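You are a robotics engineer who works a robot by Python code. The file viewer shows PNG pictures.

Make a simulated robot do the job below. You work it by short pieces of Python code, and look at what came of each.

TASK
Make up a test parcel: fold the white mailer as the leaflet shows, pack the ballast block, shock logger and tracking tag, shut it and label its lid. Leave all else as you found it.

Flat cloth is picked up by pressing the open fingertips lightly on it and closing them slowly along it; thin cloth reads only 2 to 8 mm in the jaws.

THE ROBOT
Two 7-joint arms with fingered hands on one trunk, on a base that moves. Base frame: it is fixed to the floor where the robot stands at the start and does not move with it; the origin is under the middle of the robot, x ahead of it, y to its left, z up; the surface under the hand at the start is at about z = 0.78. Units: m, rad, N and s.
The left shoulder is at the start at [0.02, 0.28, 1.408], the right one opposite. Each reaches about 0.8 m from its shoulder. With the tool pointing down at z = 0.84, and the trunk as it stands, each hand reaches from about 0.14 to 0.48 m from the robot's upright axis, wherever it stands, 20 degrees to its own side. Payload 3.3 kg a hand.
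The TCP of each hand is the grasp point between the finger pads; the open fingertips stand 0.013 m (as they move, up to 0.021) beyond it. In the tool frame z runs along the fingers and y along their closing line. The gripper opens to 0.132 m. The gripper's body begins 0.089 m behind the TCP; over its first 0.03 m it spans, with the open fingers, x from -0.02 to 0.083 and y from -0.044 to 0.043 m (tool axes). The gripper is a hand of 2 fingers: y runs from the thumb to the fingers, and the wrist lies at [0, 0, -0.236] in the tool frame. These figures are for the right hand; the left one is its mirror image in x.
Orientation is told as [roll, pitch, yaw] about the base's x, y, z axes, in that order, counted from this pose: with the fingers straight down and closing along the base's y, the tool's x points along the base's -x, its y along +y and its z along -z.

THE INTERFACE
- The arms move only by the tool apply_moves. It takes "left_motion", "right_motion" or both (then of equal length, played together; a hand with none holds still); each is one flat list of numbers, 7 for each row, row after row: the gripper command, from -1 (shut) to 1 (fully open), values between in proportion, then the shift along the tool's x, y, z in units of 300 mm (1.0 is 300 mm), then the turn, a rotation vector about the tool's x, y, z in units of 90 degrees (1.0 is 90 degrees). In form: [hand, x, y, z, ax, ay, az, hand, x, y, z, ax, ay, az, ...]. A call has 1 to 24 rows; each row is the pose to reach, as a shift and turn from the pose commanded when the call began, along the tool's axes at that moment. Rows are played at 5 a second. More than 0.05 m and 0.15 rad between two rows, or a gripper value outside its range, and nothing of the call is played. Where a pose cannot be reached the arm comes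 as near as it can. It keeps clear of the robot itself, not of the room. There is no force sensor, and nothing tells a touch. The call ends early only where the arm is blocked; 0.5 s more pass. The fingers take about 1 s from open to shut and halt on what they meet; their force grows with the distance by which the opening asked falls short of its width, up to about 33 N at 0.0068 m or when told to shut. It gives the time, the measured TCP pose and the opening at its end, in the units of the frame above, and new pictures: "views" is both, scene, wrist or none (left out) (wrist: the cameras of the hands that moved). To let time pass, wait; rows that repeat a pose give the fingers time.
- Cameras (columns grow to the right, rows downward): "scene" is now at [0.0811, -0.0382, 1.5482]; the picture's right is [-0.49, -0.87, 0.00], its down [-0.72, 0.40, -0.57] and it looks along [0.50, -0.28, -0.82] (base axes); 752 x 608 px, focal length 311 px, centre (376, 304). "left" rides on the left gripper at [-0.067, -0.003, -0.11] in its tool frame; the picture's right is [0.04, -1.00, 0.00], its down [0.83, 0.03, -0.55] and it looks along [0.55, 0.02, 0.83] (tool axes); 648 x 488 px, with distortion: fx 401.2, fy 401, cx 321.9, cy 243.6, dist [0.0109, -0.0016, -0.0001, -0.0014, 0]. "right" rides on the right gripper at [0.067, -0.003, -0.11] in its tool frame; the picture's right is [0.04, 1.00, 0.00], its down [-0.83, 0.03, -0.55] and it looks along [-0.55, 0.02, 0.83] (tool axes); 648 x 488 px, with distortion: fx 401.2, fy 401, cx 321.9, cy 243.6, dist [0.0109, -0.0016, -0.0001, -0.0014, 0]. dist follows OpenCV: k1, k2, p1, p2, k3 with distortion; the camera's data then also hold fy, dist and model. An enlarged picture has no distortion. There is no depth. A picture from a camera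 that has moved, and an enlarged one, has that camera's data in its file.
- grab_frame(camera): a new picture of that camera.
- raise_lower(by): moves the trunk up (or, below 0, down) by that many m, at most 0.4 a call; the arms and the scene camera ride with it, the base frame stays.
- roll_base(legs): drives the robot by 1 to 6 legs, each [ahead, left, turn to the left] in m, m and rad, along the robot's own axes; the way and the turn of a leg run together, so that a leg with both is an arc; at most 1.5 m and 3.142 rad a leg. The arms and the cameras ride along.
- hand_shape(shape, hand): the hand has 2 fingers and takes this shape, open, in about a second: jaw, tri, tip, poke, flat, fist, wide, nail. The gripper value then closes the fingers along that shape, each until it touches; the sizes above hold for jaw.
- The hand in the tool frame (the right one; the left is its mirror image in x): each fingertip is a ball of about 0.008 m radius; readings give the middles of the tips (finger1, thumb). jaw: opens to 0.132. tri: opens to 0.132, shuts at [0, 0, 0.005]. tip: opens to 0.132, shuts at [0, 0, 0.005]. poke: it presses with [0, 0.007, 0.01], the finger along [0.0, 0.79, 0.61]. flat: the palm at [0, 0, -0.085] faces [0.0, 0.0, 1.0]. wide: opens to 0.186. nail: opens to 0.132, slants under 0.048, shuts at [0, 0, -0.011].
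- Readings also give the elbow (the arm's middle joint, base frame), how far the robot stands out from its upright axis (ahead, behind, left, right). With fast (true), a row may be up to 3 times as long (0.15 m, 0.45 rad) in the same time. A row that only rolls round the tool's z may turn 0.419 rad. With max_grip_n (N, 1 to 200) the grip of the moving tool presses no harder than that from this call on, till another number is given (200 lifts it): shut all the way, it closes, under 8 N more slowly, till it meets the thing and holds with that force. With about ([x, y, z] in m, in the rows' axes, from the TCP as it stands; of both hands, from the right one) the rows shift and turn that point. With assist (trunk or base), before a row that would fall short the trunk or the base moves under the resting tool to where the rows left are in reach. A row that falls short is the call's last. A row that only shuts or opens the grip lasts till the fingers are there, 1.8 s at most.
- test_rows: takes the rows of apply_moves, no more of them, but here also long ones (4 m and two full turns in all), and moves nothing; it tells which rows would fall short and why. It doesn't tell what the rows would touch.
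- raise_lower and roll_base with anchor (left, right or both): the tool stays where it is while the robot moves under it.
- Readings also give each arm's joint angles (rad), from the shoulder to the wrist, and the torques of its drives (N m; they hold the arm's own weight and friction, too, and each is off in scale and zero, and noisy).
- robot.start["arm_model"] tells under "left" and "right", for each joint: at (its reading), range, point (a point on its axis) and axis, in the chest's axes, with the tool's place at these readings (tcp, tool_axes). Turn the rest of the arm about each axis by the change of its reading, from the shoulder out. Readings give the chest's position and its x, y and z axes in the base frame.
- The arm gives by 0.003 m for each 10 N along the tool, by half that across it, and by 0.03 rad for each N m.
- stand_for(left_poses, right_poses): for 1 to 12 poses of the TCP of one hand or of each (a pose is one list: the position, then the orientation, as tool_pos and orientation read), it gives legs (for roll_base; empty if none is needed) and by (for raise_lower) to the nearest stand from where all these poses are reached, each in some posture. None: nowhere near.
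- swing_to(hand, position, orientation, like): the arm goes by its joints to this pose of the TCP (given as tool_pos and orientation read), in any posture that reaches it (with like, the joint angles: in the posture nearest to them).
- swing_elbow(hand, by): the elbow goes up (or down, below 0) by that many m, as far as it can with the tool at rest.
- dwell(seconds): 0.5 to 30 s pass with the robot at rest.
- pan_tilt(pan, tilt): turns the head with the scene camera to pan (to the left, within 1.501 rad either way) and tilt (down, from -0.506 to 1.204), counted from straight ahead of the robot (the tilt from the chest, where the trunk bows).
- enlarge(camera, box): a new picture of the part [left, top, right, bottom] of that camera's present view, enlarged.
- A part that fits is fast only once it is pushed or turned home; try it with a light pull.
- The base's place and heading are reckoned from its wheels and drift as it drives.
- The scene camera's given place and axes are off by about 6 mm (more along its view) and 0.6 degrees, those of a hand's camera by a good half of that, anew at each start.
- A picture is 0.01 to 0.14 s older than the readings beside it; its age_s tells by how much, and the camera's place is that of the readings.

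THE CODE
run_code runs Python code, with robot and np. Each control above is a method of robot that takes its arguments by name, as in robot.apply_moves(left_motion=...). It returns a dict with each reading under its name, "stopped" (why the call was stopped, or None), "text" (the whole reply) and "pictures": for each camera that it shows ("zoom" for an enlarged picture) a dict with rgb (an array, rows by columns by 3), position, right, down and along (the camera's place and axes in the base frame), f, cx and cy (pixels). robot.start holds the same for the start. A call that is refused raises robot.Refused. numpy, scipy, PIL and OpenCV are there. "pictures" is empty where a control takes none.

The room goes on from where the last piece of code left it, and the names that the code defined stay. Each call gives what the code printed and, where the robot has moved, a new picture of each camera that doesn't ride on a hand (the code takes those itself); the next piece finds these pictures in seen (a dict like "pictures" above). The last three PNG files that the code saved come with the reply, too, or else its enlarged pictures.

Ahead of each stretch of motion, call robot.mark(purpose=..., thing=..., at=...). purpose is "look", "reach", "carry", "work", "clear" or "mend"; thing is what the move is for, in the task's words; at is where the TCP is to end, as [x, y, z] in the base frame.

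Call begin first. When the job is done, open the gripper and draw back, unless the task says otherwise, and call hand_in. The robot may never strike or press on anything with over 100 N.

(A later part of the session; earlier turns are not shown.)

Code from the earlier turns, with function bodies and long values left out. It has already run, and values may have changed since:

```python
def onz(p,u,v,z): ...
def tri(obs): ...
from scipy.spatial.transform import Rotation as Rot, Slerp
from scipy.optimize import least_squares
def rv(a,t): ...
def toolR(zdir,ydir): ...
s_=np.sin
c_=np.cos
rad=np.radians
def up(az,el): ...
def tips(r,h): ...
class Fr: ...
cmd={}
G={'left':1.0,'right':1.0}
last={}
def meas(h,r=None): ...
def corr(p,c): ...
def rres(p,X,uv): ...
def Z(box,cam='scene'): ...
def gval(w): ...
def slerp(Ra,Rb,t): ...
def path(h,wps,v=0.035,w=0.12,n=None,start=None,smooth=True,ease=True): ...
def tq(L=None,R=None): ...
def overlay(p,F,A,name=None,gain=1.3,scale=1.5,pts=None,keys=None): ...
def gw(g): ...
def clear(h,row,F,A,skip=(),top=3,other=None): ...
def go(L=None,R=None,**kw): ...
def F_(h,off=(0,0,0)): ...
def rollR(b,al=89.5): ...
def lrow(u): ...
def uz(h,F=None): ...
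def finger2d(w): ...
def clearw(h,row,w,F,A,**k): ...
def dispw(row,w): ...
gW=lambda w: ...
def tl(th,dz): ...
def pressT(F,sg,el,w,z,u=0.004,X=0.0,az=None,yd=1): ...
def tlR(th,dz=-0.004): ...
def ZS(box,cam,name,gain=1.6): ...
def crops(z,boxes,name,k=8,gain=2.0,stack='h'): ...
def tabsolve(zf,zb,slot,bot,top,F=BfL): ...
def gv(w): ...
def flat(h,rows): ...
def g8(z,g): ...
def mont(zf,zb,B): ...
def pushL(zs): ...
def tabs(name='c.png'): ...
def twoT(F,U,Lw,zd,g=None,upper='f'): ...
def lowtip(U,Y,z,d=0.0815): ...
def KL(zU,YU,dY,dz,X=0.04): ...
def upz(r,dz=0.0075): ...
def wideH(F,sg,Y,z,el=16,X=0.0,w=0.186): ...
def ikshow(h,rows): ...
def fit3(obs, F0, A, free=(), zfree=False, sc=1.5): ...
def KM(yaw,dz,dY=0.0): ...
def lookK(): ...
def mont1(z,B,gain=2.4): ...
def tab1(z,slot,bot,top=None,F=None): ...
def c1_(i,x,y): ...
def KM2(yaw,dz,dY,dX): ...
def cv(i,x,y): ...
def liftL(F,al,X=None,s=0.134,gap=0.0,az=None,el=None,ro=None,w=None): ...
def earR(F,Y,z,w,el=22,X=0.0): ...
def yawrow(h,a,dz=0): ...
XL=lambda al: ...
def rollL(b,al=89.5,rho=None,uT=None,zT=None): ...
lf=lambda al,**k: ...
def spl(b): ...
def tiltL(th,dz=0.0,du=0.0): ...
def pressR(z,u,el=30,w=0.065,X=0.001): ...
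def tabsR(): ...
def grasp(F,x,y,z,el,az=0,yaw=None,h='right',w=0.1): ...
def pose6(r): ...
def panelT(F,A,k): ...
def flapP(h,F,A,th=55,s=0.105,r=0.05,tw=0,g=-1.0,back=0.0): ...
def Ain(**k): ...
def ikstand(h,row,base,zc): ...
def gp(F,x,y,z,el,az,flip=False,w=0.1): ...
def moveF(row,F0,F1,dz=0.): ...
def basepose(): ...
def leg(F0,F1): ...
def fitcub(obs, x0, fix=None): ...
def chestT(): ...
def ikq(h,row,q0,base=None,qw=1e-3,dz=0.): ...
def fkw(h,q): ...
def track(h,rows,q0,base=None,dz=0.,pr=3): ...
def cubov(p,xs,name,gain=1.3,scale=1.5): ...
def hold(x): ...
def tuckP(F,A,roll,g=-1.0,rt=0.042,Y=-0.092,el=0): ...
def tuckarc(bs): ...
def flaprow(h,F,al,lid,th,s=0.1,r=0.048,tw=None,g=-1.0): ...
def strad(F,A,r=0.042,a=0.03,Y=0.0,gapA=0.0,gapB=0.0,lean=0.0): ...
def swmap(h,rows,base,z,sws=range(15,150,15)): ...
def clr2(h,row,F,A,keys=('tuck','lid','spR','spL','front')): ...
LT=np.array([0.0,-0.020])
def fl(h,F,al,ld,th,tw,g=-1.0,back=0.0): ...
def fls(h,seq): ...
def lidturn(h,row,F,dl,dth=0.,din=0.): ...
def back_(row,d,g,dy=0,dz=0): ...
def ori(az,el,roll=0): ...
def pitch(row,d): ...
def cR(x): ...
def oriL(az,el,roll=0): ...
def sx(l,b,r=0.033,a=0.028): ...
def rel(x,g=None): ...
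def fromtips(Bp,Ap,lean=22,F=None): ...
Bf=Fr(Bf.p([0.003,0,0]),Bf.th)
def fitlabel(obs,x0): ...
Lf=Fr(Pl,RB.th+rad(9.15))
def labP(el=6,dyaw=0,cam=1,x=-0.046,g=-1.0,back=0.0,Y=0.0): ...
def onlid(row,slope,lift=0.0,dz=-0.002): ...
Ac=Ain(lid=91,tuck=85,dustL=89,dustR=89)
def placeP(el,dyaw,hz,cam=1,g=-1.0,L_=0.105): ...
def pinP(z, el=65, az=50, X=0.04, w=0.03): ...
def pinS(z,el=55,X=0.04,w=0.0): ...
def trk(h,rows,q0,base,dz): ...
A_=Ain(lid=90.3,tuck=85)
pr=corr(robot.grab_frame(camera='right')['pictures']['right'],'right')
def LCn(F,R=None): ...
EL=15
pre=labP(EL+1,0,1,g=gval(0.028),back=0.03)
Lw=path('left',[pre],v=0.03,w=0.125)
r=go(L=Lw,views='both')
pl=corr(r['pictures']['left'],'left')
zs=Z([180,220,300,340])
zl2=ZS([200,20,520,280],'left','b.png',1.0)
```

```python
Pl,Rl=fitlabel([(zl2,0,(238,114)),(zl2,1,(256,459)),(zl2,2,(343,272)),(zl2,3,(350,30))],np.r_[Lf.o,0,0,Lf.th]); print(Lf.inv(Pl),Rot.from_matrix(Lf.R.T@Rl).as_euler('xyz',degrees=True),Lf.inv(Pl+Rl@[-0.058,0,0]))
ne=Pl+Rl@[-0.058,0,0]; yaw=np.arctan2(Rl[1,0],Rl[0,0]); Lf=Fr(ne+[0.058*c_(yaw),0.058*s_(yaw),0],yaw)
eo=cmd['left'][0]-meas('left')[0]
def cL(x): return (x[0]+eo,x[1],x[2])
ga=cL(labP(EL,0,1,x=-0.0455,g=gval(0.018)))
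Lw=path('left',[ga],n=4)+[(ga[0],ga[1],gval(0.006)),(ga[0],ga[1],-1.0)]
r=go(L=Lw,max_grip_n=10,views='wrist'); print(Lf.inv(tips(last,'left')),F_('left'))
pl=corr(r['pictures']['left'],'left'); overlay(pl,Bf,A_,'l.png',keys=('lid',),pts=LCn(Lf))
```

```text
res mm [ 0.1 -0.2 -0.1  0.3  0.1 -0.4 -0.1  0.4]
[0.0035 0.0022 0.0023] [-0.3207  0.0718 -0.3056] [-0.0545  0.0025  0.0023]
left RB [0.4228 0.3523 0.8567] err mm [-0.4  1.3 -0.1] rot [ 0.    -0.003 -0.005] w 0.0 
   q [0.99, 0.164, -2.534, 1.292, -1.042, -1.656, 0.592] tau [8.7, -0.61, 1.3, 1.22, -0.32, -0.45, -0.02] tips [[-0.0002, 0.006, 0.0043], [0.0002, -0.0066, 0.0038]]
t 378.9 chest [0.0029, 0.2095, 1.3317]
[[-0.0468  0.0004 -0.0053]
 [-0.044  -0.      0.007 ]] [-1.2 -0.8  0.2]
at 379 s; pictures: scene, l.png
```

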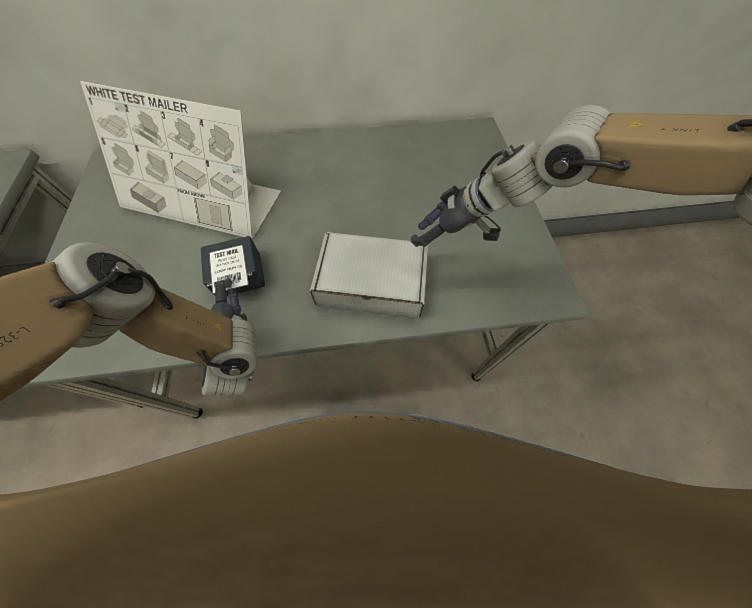

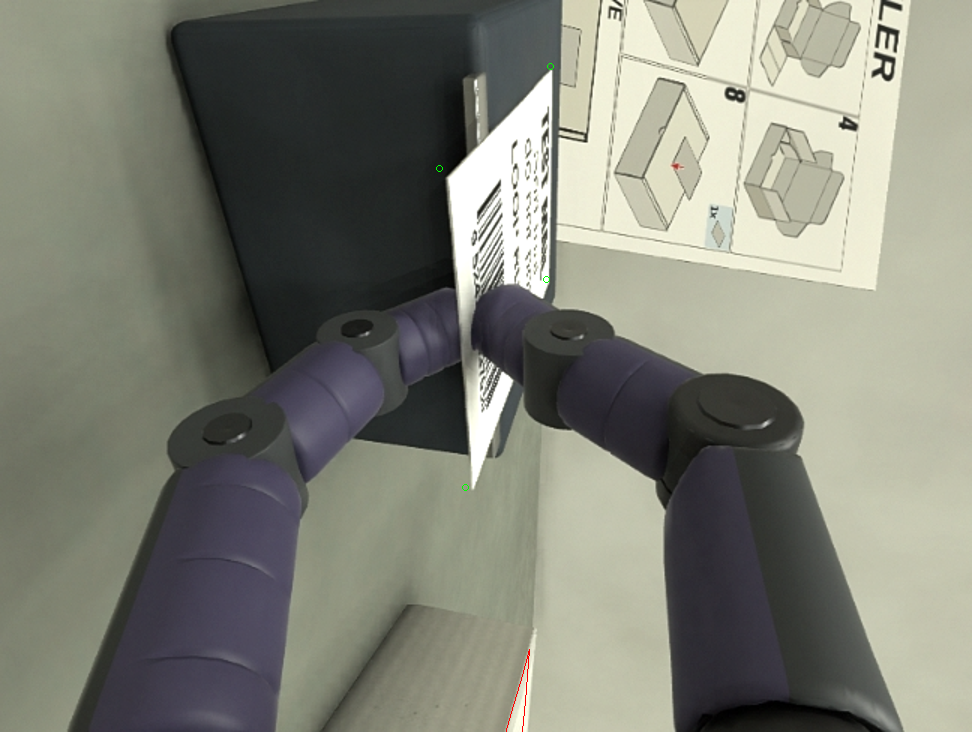

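```python
robot.mark(purpose='carry',thing='label',at=[float(v) for v in placeP(34,0,0.024)[0]])
c=cmd['left']
Lw=[(c[0]+Lf.R@[dx,0,dz],c[1],-1.0) for dx,dz in((-0.0005,0.003),(-0.0015,0.008),(-0.004,0.015),(-0.008,0.024),(-0.013,0.034),(-0.018,0.044),(-0.021,0.05))]
r=go(L=Lw,views='both'); print(F_('left'))
pl=corr(r['pictures']['left'],'left'); overlay(pl,Bf,A_,'l.png',keys=('lid',),pts=LCn(Lf))
zs=Z([180,220,300,340]); overlay(zs,Bf,A_,'c.png',scale=1.2,keys=('lid',),pts=LCn(Lf))
zr=ZS([380,200,620,340],'right','r.png',1.0)
```

```text
left RB [0.4016 0.3482 0.9067] err mm [-0.7  0.5 -0.1] rot [-0.002  0.005 -0.001] w 0.0 
   q [0.99, 0.412, -2.204, 1.632, -1.141, -1.913, 0.379] tau [9.35, -0.57, 2.08, 1.33, -0.08, -0.81, 0.08] tips [[0.0001, 0.0059, 0.005], [0.0002, -0.0066, 0.0038]]
t 380.6 chest [0.0026, 0.2099, 1.3317]
[ 0.9 -0.5  1. ]
at 381 s; pictures: scene, l.png, c.png, r.png
```

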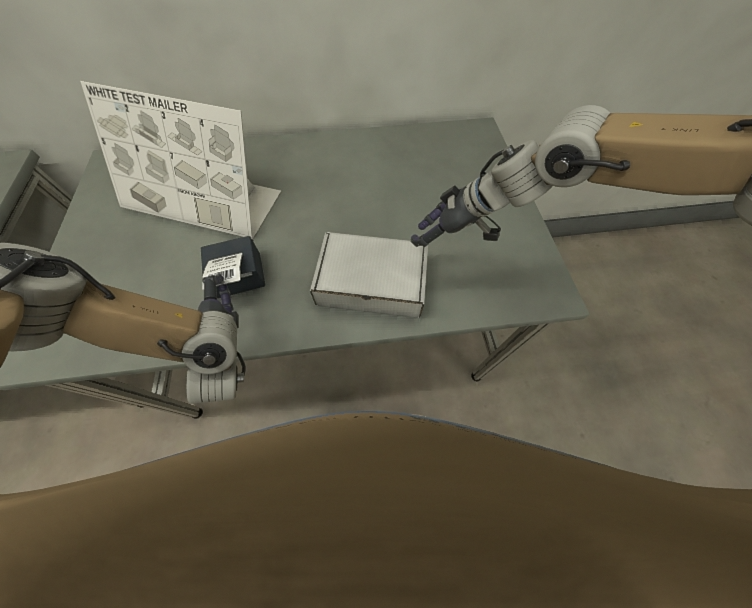

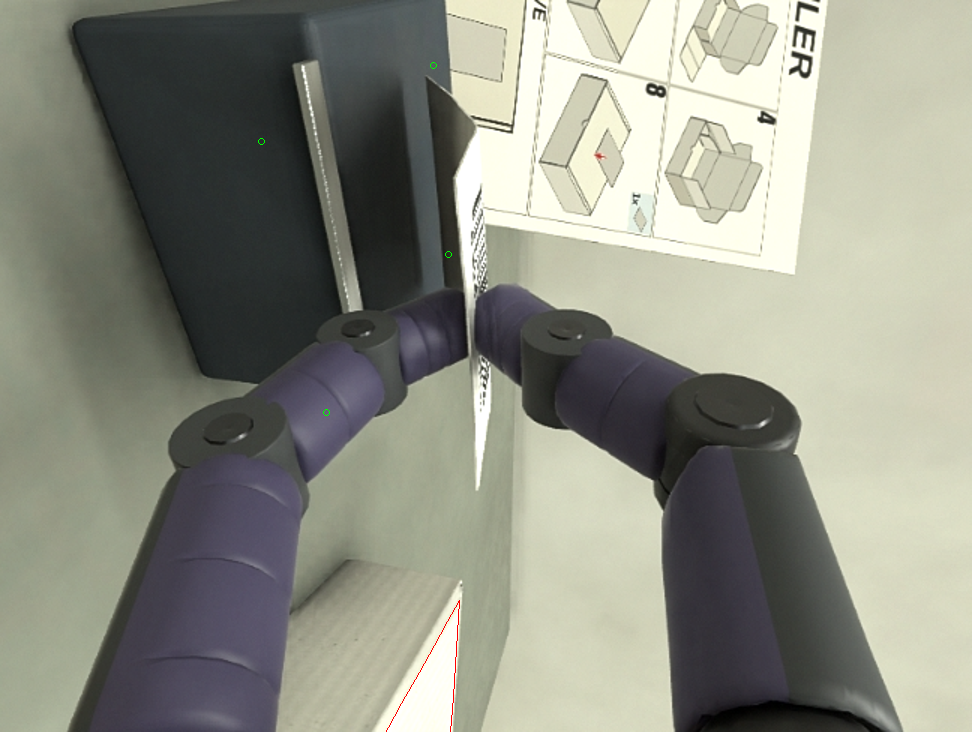

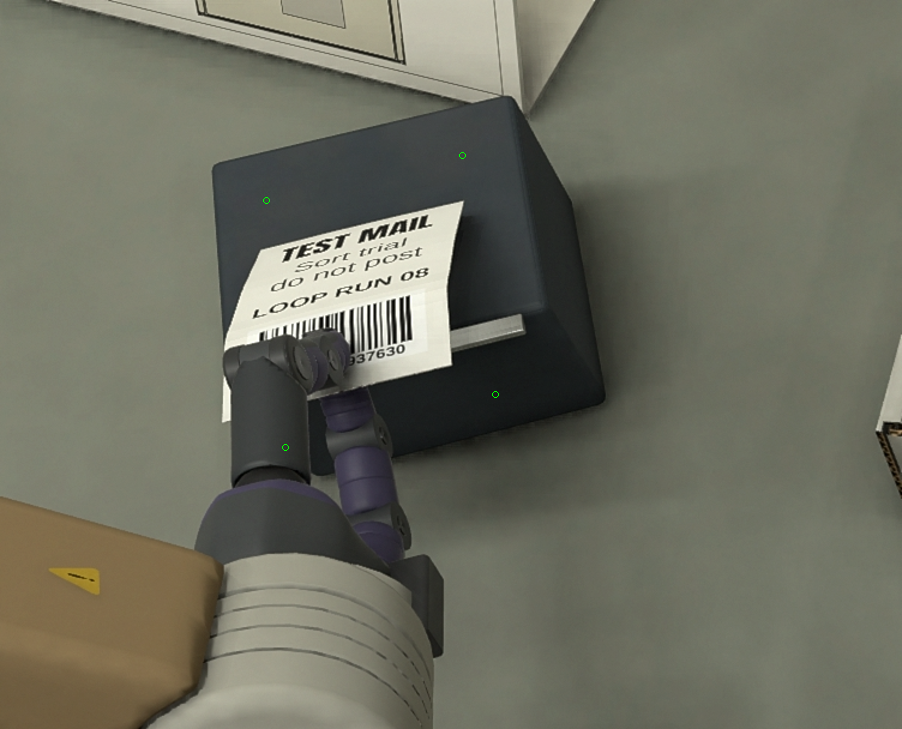

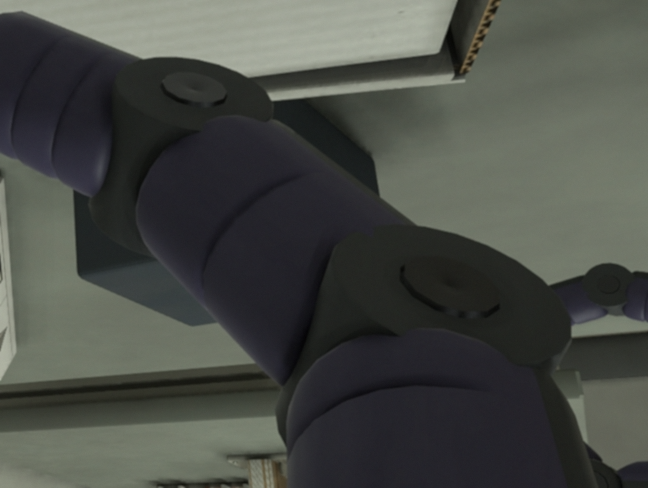

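```python
za=ZS([220,30,400,345],'left','a.png',1.0); zb=ZS([200,245,252,295],'scene','b.png',1.0)
```

```text
at 381 s; pictures: a.png, b.png
```

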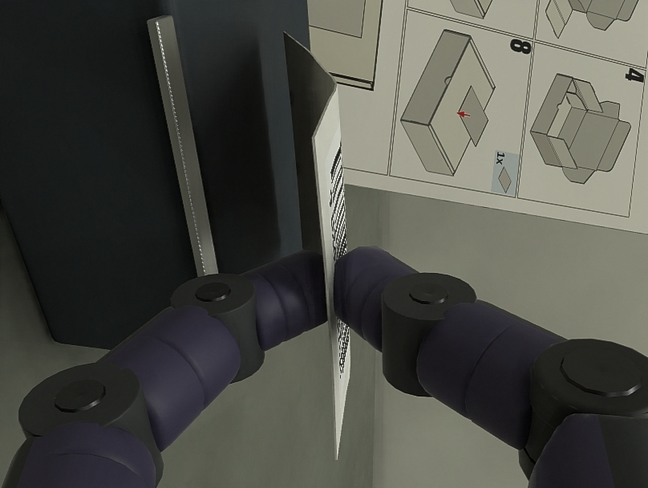

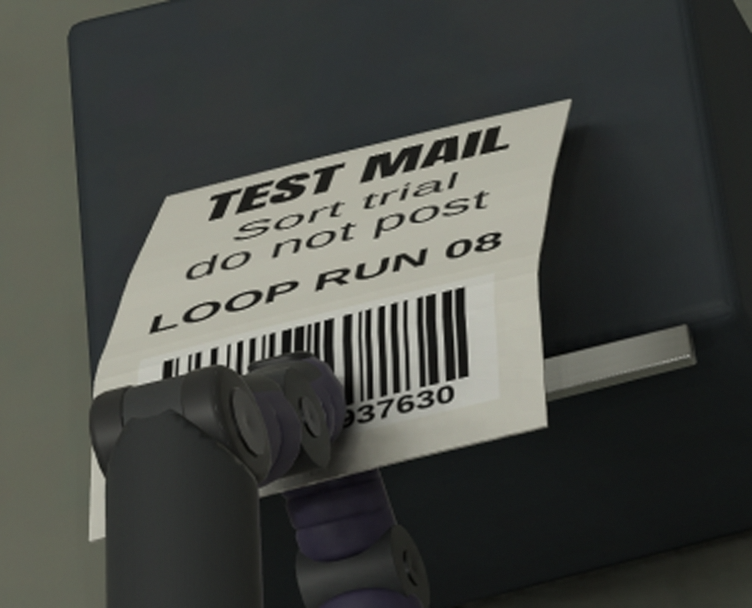

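```python
SEG=0.116/3
def labpts(x,P,R):
    """x: near-edge centre (3) and rotvec (3) in the hand frame (label x = tool z, label y = -tool x), two bends"""
    B0=np.array([[0,-1,0],[0,0,-1],[1,0,0]],float); Q=R@B0@Rot.from_rotvec(x[3:6]).as_matrix(); p=P+R@x[:3]; out=[]
    for i in range(4):
        out.append([p+Q[:,1]*0.038,p-Q[:,1]*0.038])
        if i<3:
            if i>0: Q=Q@rv([0,1,0],x[5+i])
            p=p+Q[:,0]*SEG
    return np.array(out)
def fithand(obs,x0,offs=()):
    P,R=meas('left')
    def f(x):
        W=labpts(x,P,R); rs=[]
        for p,i,j,uv in obs:
            d=np.zeros(3)
            for k,pp in enumerate(offs):
                if p is pp: d=x[8+3*k:11+3*k]
            rs.append(rres(p,W[i,j]+d,np.array(uv,float)))
        return np.r_[np.concatenate(rs),x[8:]*0.1]
    s=least_squares(f,np.r_[x0,np.zeros(3*len(offs))]); print('x mm',(s.x[:3]*1000).round(1),'deg',np.degrees(s.x[3:8]).round(1),'offs',(s.x[8:]*1000).round(1),'res',(s.fun[:2*len(obs)]*1000).round(1)); return s.x[:8]
print(meas('left')[1].round(2))
obs=[(za,0,0,(313,137)),(za,0,1,(338,460)),(za,1,0,(335,84)),(za,3,0,(284,31)),(zb,0,0,(89,541)),(zb,0,1,(547,427)),(zb,1,1,(539,268)),(zb,3,1,(571,99)),(zb,3,0,(166,196))]
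xh=fithand(obs,np.r_[0,0,-0.008,0,0,0,0.2,0.1],offs=(zb,))
W=labpts(xh,*meas('left')); print(Lf.inv(W.mean(1)).round(4), Lf.inv(meas('left')[0]))
```

```text
[[ 0.07 -0.26  0.96]
 [-1.   -0.02  0.07]
 [ 0.   -0.96 -0.26]]
x mm [-0.3  2.1 -7.8] deg [-0.  -5.1  0.7  6.6 22.6] offs [-0.3 -2.1  1.4] res [ 0.1  0.1 -0.3  0.   0.1 -0.2  0.1  0.1  0.   0.1  0.  -0.4 -0.2  0.3  0.  -0.2  0.1  0.2]
[[-0.0789 -0.0003  0.0516]
 [-0.0409  0.0002  0.0448]
 [-0.0039  0.0006  0.0336]
 [ 0.026   0.0009  0.0091]] [-0.0709 -0.0006  0.0516]
at 381 s; pictures: none, as the robot has not moved
```

```python
P_,R_=meas('left'); farH=R_.T@(labpts(xh,P_,R_)[3].mean(0)-P_); print(farH)
def RL(el,az=0.0):
    z=up(az,el); xx=-np.array([-s_(rad(az)),c_(rad(az)),0]); return Bf.r(np.stack([xx,np.cross(z,xx),z],1))
ZLl=0.0705
eo=cmd['left'][0]-meas('left')[0]
def byfar(X,Y,dz,el,az=-0.7): R=RL(el,az); return (Bf.p([X,Y,ZLl+dz])-R@farH+eo,R,-1.0)
hv=byfar(0.056,LT[1],0.013,16); c=cmd['left']
m=(c[0]*0.65+hv[0]*0.35+[0,0,0.012],slerp(c[1],hv[1],0.35),-1.0); m2=(c[0]*0.15+hv[0]*0.85+[0,0,0.008],slerp(c[1],hv[1],0.85),-1.0)
Lw=path('left',[(c[0]+[0,0,0.012]+(hv[0]-c[0])*0.06,slerp(c[1],hv[1],0.06),-1.0),m,m2,hv],v=0.026)
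print(len(Lw),tq(L=Lw),[round(Bf.inv(x[0]+x[1]@farH)[2]-ZLl,3) for x in Lw],clear('left',hv,Bf,Ac,other=cmd['right']+(G['right'],)))
r=go(L=Lw,views='both')
W=labpts(xh,*meas('left')).reshape(-1,3); TG=Bf.p(np.array([[LT[0]+a*0.058,LT[1]+b*0.038,0.073] for a,b in((1,1),(1,-1),(-1,-1),(-1,1))]))
pl=corr(r['pictures']['left'],'left'); overlay(pl,Bf,A_,'l.png',keys=('lid',),pts=W)
pr=corr(robot.grab_frame(camera='right')['pictures']['right'],'right'); overlay(pr,Bf,A_,'r.png',keys=('lid',),pts=W)
zs=Z([300,215,440,330]); overlay(zs,Bf,A_,'c.png',scale=1.5,keys=('lid',),pts=W)
```

```text
[-0.0016  0.0155  0.1047]
14 left hand would fall short: row 13 (row 13: the arm would meet the robot's body; short by 0.017 m and 0.017 rad; the last pose is in reach with the trunk moved by -0.05 m; with assist the robot looks for a place from which the rows are in reach) [np.float64(0.017), np.float64(0.022), np.float64(0.023), np.float64(0.023), np.float64(0.023), np.float64(0.023), np.float64(0.023), np.float64(0.022), np.float64(0.022), np.float64(0.021), np.float64(0.021), np.float64(0.018), np.float64(0.015), np.float64(0.013)] fhub1-front 17, fhub1-tuck 20, fhub1-lid 20
Traceback (most recent call last):
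  File "code308", line 11, in <module>
    r=go(L=Lw,views='both')
  File "code41", line 13, in go
    if not t_.startswith('every'): raise RuntimeError(t_)
                                   ^^^^^^^^^^^^^^^^^^^^^^
RuntimeError: left hand would fall short: row 13 (row 13: the arm would meet the robot's body; short by 0.017 m and 0.017 rad; the last pose is in reach with the trunk moved by -0.05 m; with assist the robot looks for a place from which the rows are in reach)
at 381 s; pictures: scene
```

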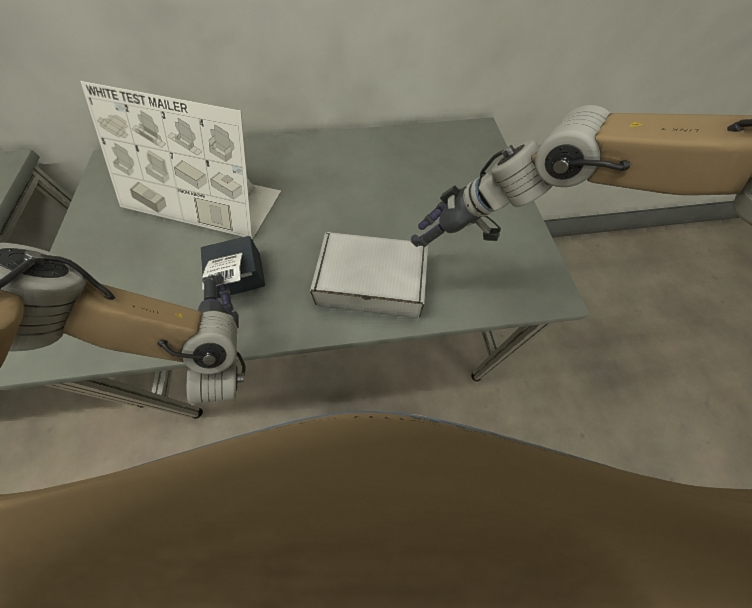

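```python
def bypinch(X,Y,hz,el,az=-0.7,g=-1.0): R=RL(el,az); return (Bf.p([X,Y,ZLl+hz])-R@[0,0,0.004]+eo,R,g)
for el in(19,22,25):
    hv=byfar(0.056,LT[1],0.013,el)
    m=(c[0]*0.65+hv[0]*0.35+[0,0,0.012],slerp(c[1],hv[1],0.35),-1.0); m2=(c[0]*0.15+hv[0]*0.85+[0,0,0.008],slerp(c[1],hv[1],0.85),-1.0)
    Lw=path('left',[(c[0]+[0,0,0.012]+(hv[0]-c[0])*0.06,slerp(c[1],hv[1],0.06),-1.0),m,m2,hv],v=0.026)
    dn=[byfar(0.058,LT[1],0,el),bypinch(-0.039,LT[1],0.036,27),bypinch(-0.041,LT[1],0.025,32),bypinch(-0.075,LT[1],0.028,36,g=gval(0.012))]
    print(el,Bf.inv(hv[0]).round(3),tq(L=Lw)[:120],'|',tq(L=Lw+dn)[:200])
```

```text
19 [-0.037 -0.021  0.132] left hand would fall short: row 13 (row 13: the arm would meet the robot's body; short by 0.008 m and 0.017 rad; another | left hand would fall short: row 13 (row 13: the arm would meet the robot's body; short by 0.008 m and 0.017 rad; another posture of the arm reaches the last pose; with assist the robot looks for a pla
22 [-0.034 -0.021  0.137] every row is in reach | left hand would fall short: row 15 (row 15: the arm would meet the robot's body; short by 0.012 m and 0.0 rad; another posture of the arm reaches the last pose; with assist the robot looks for a place
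25 [-0.032 -0.021  0.142] every row is in reach | every row is in reach
at 381 s; pictures: scene
```

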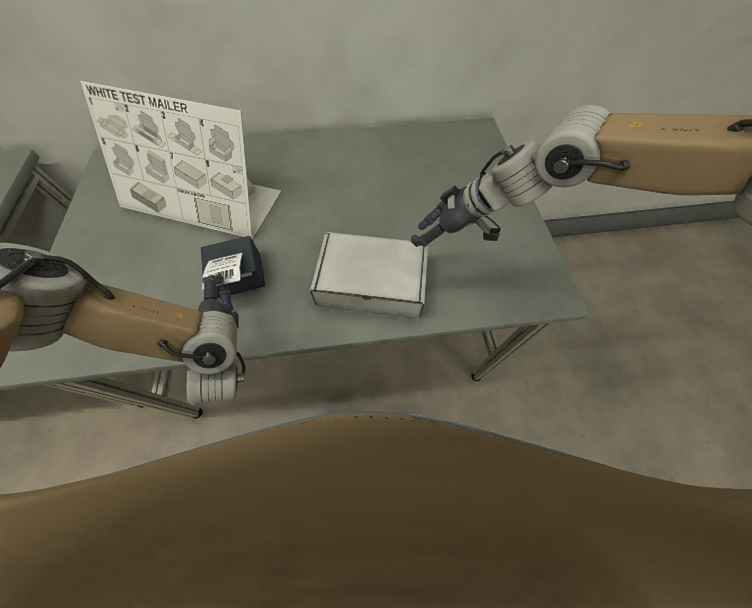

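```python
el=26; hv=byfar(0.056,LT[1],0.013,el)
m=(c[0]*0.65+hv[0]*0.35+[0,0,0.012],slerp(c[1],hv[1],0.35),-1.0); m2=(c[0]*0.15+hv[0]*0.85+[0,0,0.008],slerp(c[1],hv[1],0.85),-1.0)
Lw=path('left',[(c[0]+[0,0,0.012]+(hv[0]-c[0])*0.06,slerp(c[1],hv[1],0.06),-1.0),m,m2,hv],v=0.026)
print([round(Bf.inv(x[0]+x[1]@farH)[2]-ZLl,3) for x in Lw],clear('left',hv,Bf,Ac,other=cmd['right']+(G['right'],)))
r=go(L=Lw,views='both')
W=labpts(xh,*meas('left')).reshape(-1,3)
pl=corr(r['pictures']['left'],'left'); overlay(pl,Bf,A_,'l.png',keys=('lid',),pts=W)
pr=corr(robot.grab_frame(camera='right')['pictures']['right'],'right'); overlay(pr,Bf,A_,'r.png',keys=('lid',),pts=W)
zs=Z([300,215,440,330]); overlay(zs,Bf,A_,'c.png',scale=1.5,keys=('lid',),pts=W)
```

```text
[np.float64(0.017), np.float64(0.022), np.float64(0.023), np.float64(0.023), np.float64(0.023), np.float64(0.023), np.float64(0.022), np.float64(0.022), np.float64(0.022), np.float64(0.021), np.float64(0.02), np.float64(0.018), np.float64(0.015), np.float64(0.013)] fhub1-front 42, fhub1-tuck 43, fhub1-lid 43
left RB [0.3945 0.0164 0.926 ] err mm [-1.2  0.6 -1.3] rot [0.    0.001 0.002] w 0.0 
   q [1.23, -0.26, -2.257, 1.368, -0.763, -1.33, -0.183] tau [11.71, -3.3, 3.88, 0.72, 0.26, -0.71, 0.02] tips [[0.0001, 0.0059, 0.005], [0.0002, -0.0066, 0.0038]]
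t 384.9 chest [0.0022, 0.2087, 1.3314]
at 385 s; pictures: scene, l.png, r.png, c.png
```

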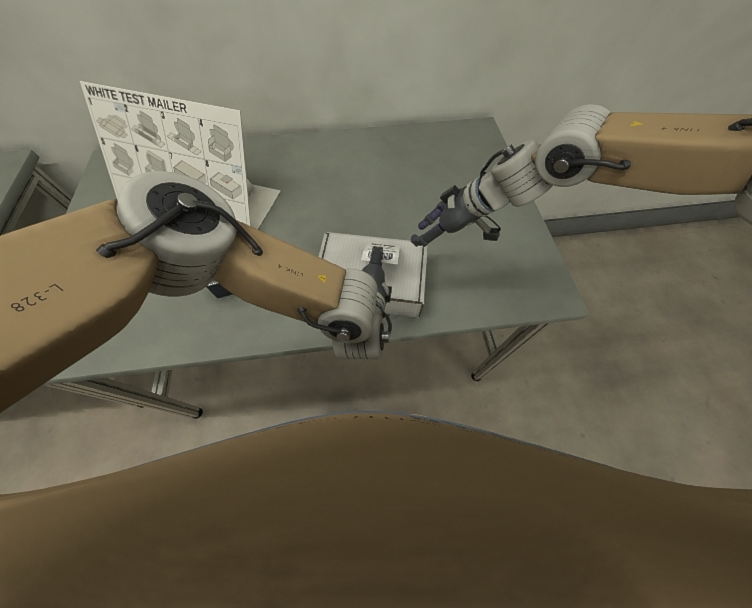

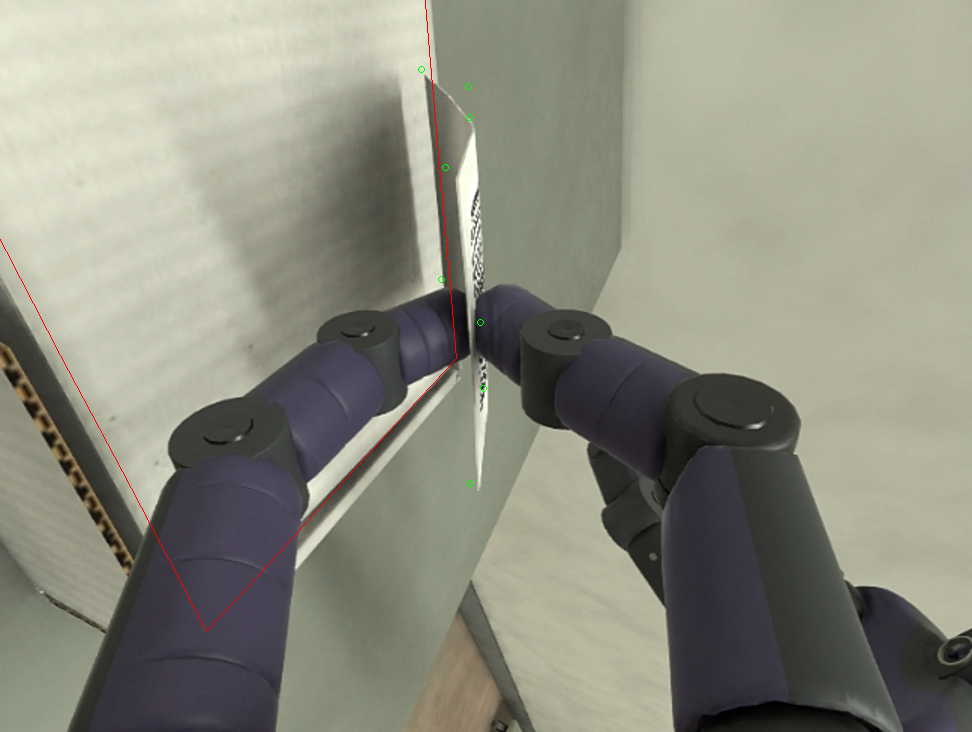

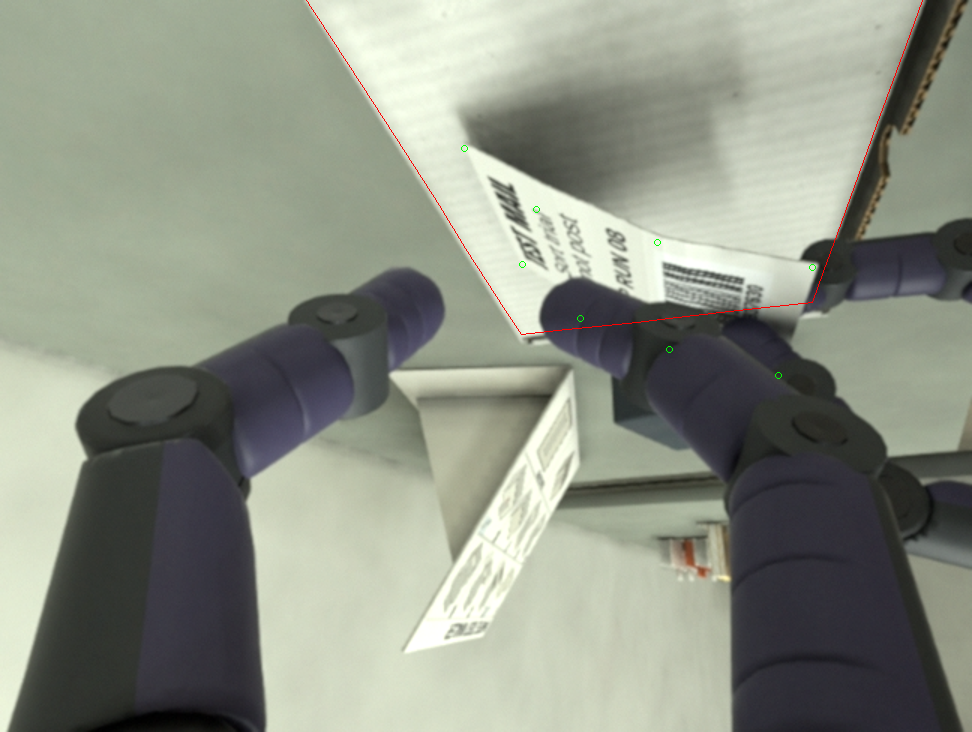

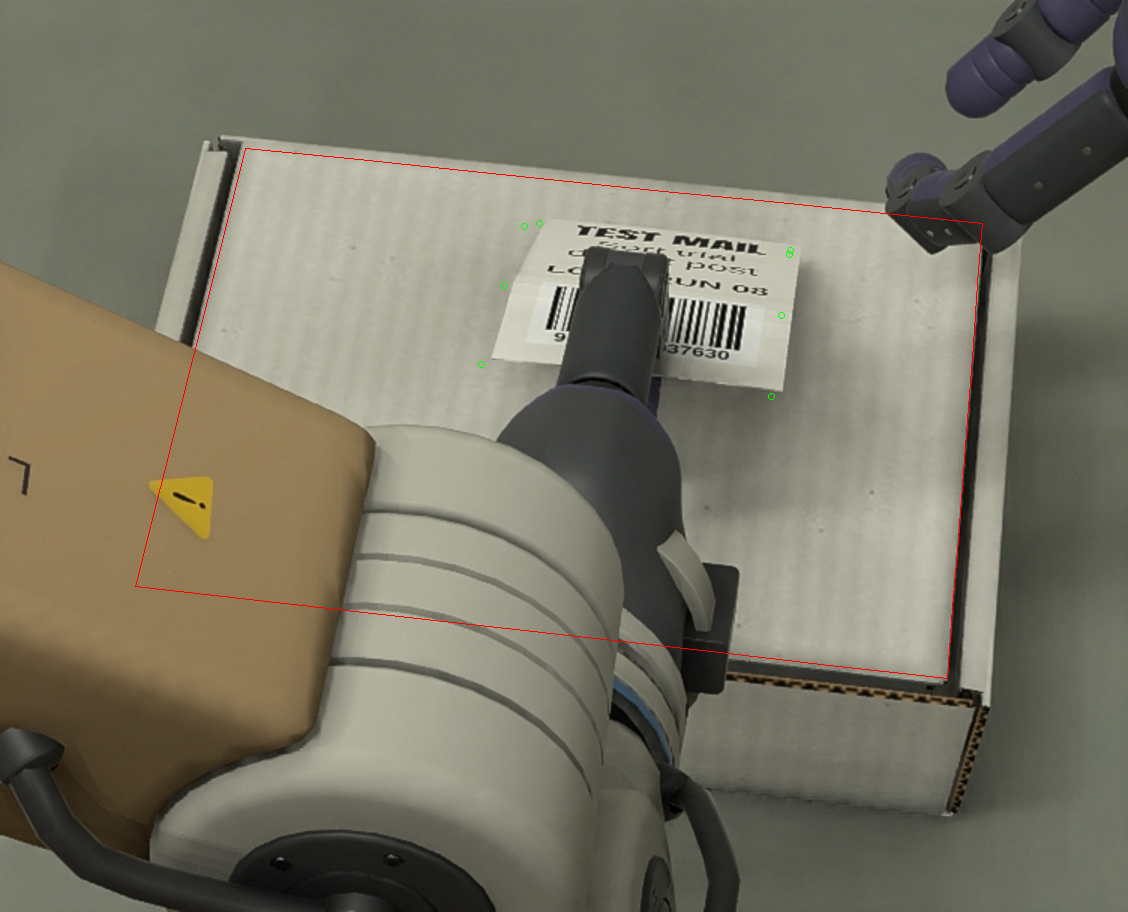

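```python
A_=Ain(lid=91.3,tuck=85,back=90)
obs=[(zs,'back',(0.155,0.1235,-0.003),(220,137)),(zs,'front',(-0.154,-0.1235,-0.003),(982,710)),(zs,'base',(-0.085,-0.1265,-0.003),(951,815)),(zs,'lid',(0.3155,-0.115,-0.003),(946,684)),(zs,'lid',(0.1535,0.115,-0.003),(242,139)),(zs,'lid',(0.1535,-0.085,-0.003),(885,206))]
Bs,_=fit3(obs,Bf,A_,sc=1.5)
obs=[(pr,'lid',(0.1535,0.115,-0.003),(520,338)),(pr,'lid',(0.3155,0.115,-0.003),(818,305)),(pr,'front',(-0.154,0.1235,-0.003),(828,312)),(pr,'front',(-0.154,0.0125,-0.003),(890,172)),(pr,'front',(-0.154,-0.0125,-0.003),(908,132))]
Br,_=fit3(obs,Bf,A_,sc=1.5)
def shifted(p,F):  # the camera as seen from the box frame
    q=dict(p); q['position']=F.inv(np.array(p['position']))
    for k in('right','down','along'): q[k]=F.R.T@np.array(p[k])
    return q
qs,qr_=shifted(zs,Bs),shifted(pr,Br)
u=lambda a,b:((a+.5)/1.5-.5,(b+.5)/1.5-.5)
for nm,a,b in(('far right',(800,244),(466,146)),('near right',(783,391),(817,264)),('kink right',(792,310),(657,236))):
    X,res=tri([(qs,)+u(*a),(qr_,)+u(*b)]); print(nm,X.round(4),np.round(res,4))
    if nm=='far right': zf=X[2]
    if nm=='near right': zn=X[2]
print('far left',onz(qs,*u(552,217),zf).round(4),'near left',onz(qs,*u(492,359),zn).round(4))
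print('FK',Bf.inv(W).round(4))
```

```text
shift mm [0.5 0.1 0. ] yaw 0.14 {} res [-2.  2. -6.  0.  4.  3.  1. -1.  2. -1.  0. -3.  0.]
shift mm [-0.7  0.5  0. ] yaw -0.36 {} res [-1.  1. -2. -3.  2. -3. -1.  5.  2. -2.  0.]
far right [ 0.0552 -0.0607  0.0841] [0.0005 0.0005]
near right [-0.039  -0.0611  0.1441] [0.0002 0.0002]
kink right [-0.0023 -0.0609  0.1293] [0.0003 0.0003]
far left [0.0565 0.0142 0.0841] near left [-0.0383  0.0154  0.1441]
FK [[-0.0398  0.0178  0.1438]
 [-0.0397 -0.0582  0.1435]
 [-0.0036  0.0179  0.13  ]
 [-0.0036 -0.0581  0.1297]
 [ 0.0306  0.018   0.1121]
 [ 0.0307 -0.058   0.1118]
 [ 0.0554  0.0182  0.0824]
 [ 0.0555 -0.0578  0.0821]]
at 385 s; pictures: none, as the robot has not moved
```

```python
c=cmd['left']; Pn=c[0]+c[1]@[0,0,0.004]
def lay(X,hz,el,g=-1.0,dY=0.0022):
    R=RL(el,-0.1); return (Pn+Bf.R@[X+0.0275,dY,hz-0.066]-R@[0,0,0.004],R,g)
Lw=[lay(-0.0268,0.063,26,dY=0.0015),lay(-0.0265,0.059,26),lay(-0.0266,0.0555,26),lay(-0.0312,0.05,26.5),lay(-0.035,0.045,27),lay(-0.0378,0.04,28),lay(-0.040,0.034,30),lay(-0.0412,0.029,32.5)]
print(tq(L=Lw),clear('left',Lw[-1],Bf,Ac,top=3))
r=go(L=Lw,views='both')
TG=Bf.p(np.array([[-0.001+a*0.058,LT[1]+b*0.038,0.0735] for a,b in((1,1),(1,-1),(-1,-1),(-1,1))]))
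pl=corr(r['pictures']['left'],'left'); overlay(pl,Bf,A_,'l.png',keys=('lid',),pts=TG)
pr=corr(robot.grab_frame(camera='right')['pictures']['right'],'right'); overlay(pr,Bf,A_,'r.png',keys=('lid',),pts=TG)
zs=Z([300,215,440,330]); overlay(zs,Bf,A_,'c.png',scale=1.5,keys=('lid',),pts=TG)
```

```text
every row is in reach fhub2-lid 14, fmid-front 14, fhub1-front 15
left RB [0.3834 0.0215 0.89  ] err mm [ 0.1 -0.  -0.7] rot [-0.001  0.005  0.002] w 0.0 
   q [1.175, -0.225, -2.232, 1.335, -0.67, -1.244, -0.305] tau [11.48, -3.22, 3.91, 1.0, 0.23, -0.57, -0.02] tips [[0.0001, 0.0059, 0.005], [0.0002, -0.0066, 0.0038]]
t 386.9 chest [0.0026, 0.2091, 1.33]
at 387 s; pictures: scene, l.png, r.png, c.png
```

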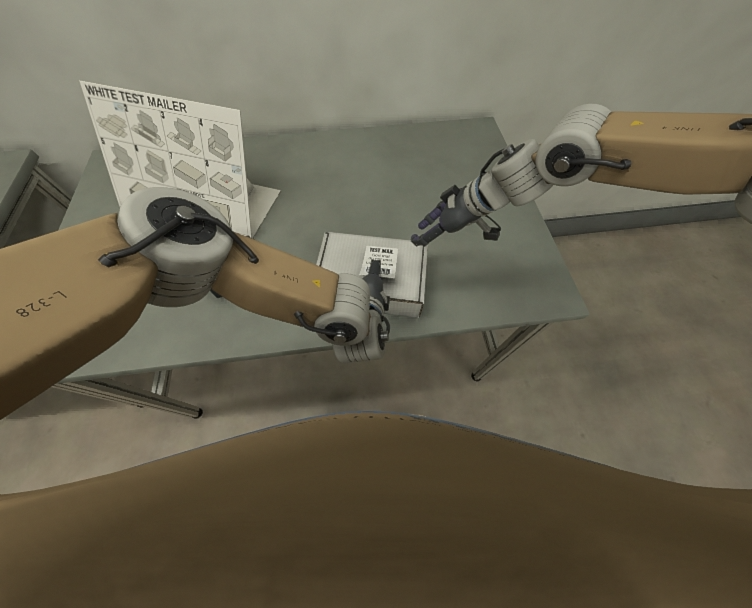

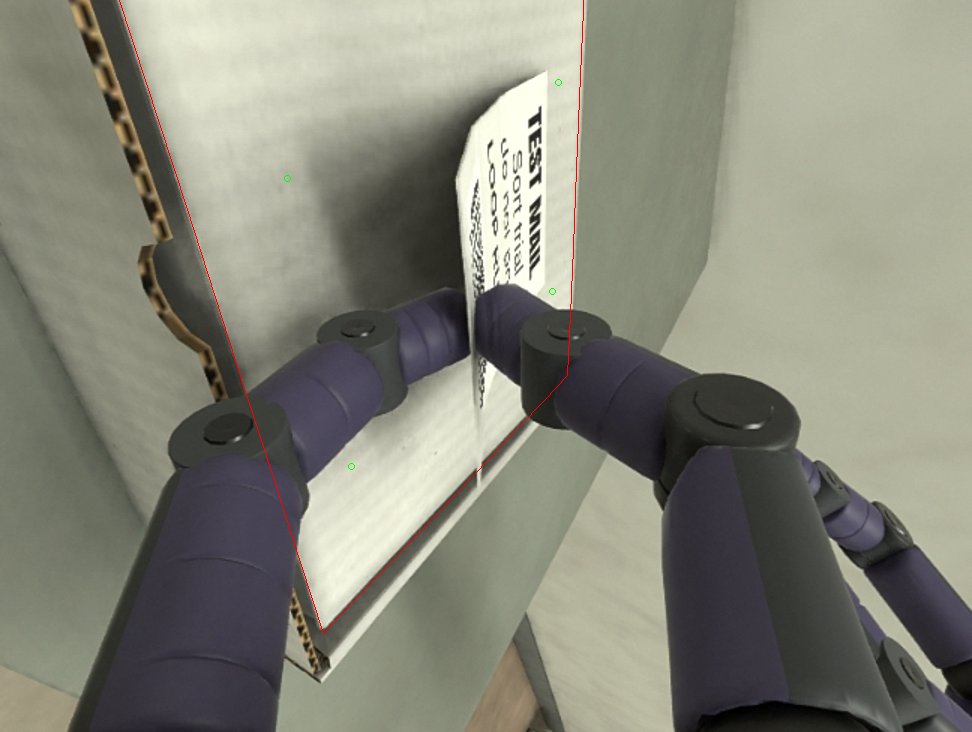

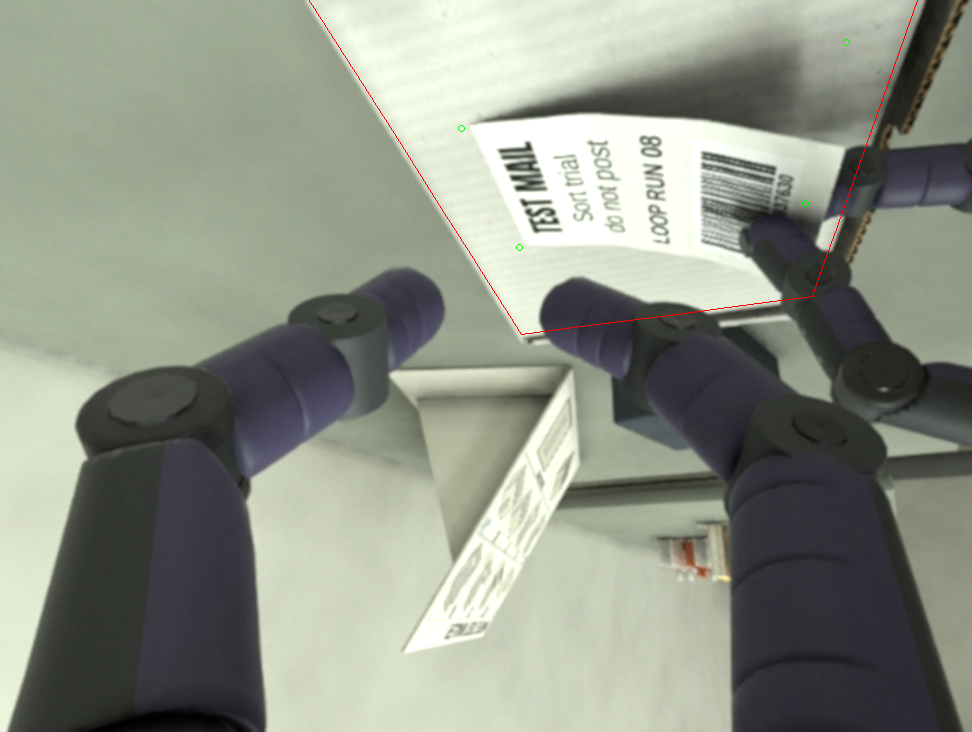

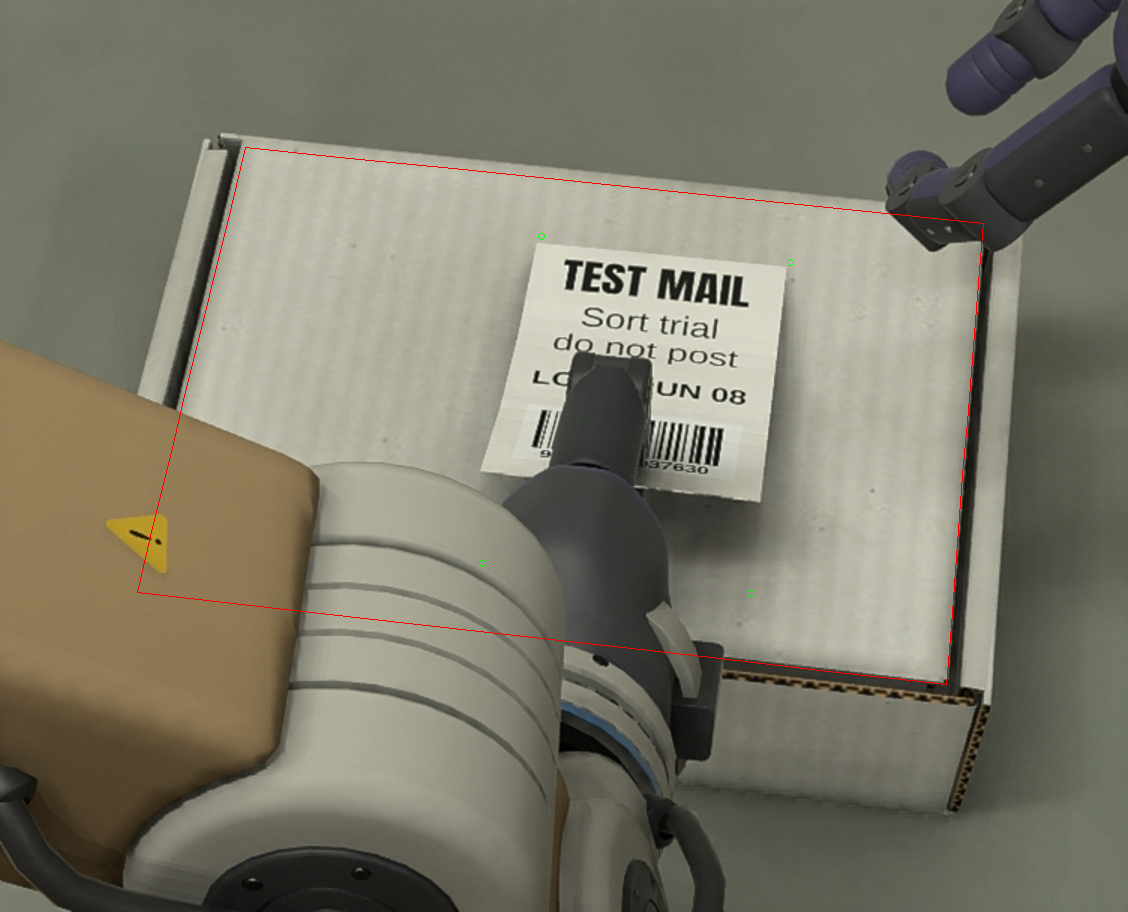

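```python
eR=cmd['right'][0]-meas('right')[0]
def dab(X,z,w=0.0,Y=None,az=82,el=62):
    R=Bf.r(toolR(up(az,el),[-s_(rad(az)),c_(rad(az)),0])); return (Bf.p([X,LT[1] if Y is None else Y,z+0.008])-R@[0,0,0.005]+eR,R,gval(w))
Lw=[lay(-0.0403,0.027,33,dY=0.0017),lay(-0.0395,0.025,33.5,dY=0.0013),lay(-0.039,0.0235,34,dY=0.0013)]
Rw=path('right',[dab(0.044,0.115,0.004,Y=-0.04),dab(0.041,0.088,0.004)],v=0.02,ease=False)+[dab(0.041,z,0.004) for z in(0.080,0.075,0.071,0.068)]
print(tq(Lw,Rw),[clear('right',x,Bf,Ac,top=1,other=Lw[-1],skip=('ftip','ttip','fdist','tdist')) for x in Rw])
robot.mark(purpose='work',thing='label',at=[float(v) for v in Rw[-1][0]])
F0=F_('right')
r=go(L=Lw,R=Rw,views='both'); print(F0,F_('right'),Bf.inv(tips(last,'right')))
pl=corr(r['pictures']['left'],'left'); overlay(pl,Bf,A_,'l.png',keys=('lid',),pts=TG)
pr=corr(r['pictures']['right'],'right'); overlay(pr,Bf,A_,'r.png',keys=('lid',),pts=TG)
zs=Z([300,215,440,330]); overlay(zs,Bf,A_,'c.png',scale=1.5,keys=('lid',),pts=TG)
```

```text
every row is in reach ['fhub2-other thub1 64', 'fhub1-other thub1 55', 'fhub1-other thub1 46', 'fhub1-other thub1 40', 'fhub1-other thub2 30', 'fhub1-other thub2 19', 'fhub1-other thub2 18', 'thub2-lid 16', 'thub2-lid 12', 'thub2-lid 9']
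left RB [0.3836 0.0212 0.8849] err mm [-1.7  1.2 -0.4] rot [0.001 0.001 0.001] w 0.0 
   q [1.161, -0.213, -2.222, 1.309, -0.613, -1.215, -0.38] tau [11.05, -4.6, 3.92, 1.56, 0.37, -0.44, 0.0] tips [[0.0001, 0.0059, 0.005], [0.0002, -0.0066, 0.0038]]
right RB [ 0.4671 -0.0031  0.8693] err mm [4. 1. 4.] rot [ 0.001 -0.004 -0.002] w 0.0049 
   q [1.204, -0.225, -2.421, 0.23, -0.342, 0.726, -0.112] tau [6.14, -1.04, -0.3, -1.18, -0.57, -0.27, -0.09] tips [[0.0003, 0.0097, 0.0044], [0.0005, -0.0084, 0.0029]]
t 389.4 chest [0.0004, 0.2108, 1.3312]
[ 1.4  2.4 -5.2] [  1.5   1.7 -14.1] [[ 0.0339 -0.0165  0.0813]
 [ 0.0517 -0.02    0.0826]]
at 389 s; pictures: scene, l.png, r.png, c.png
```

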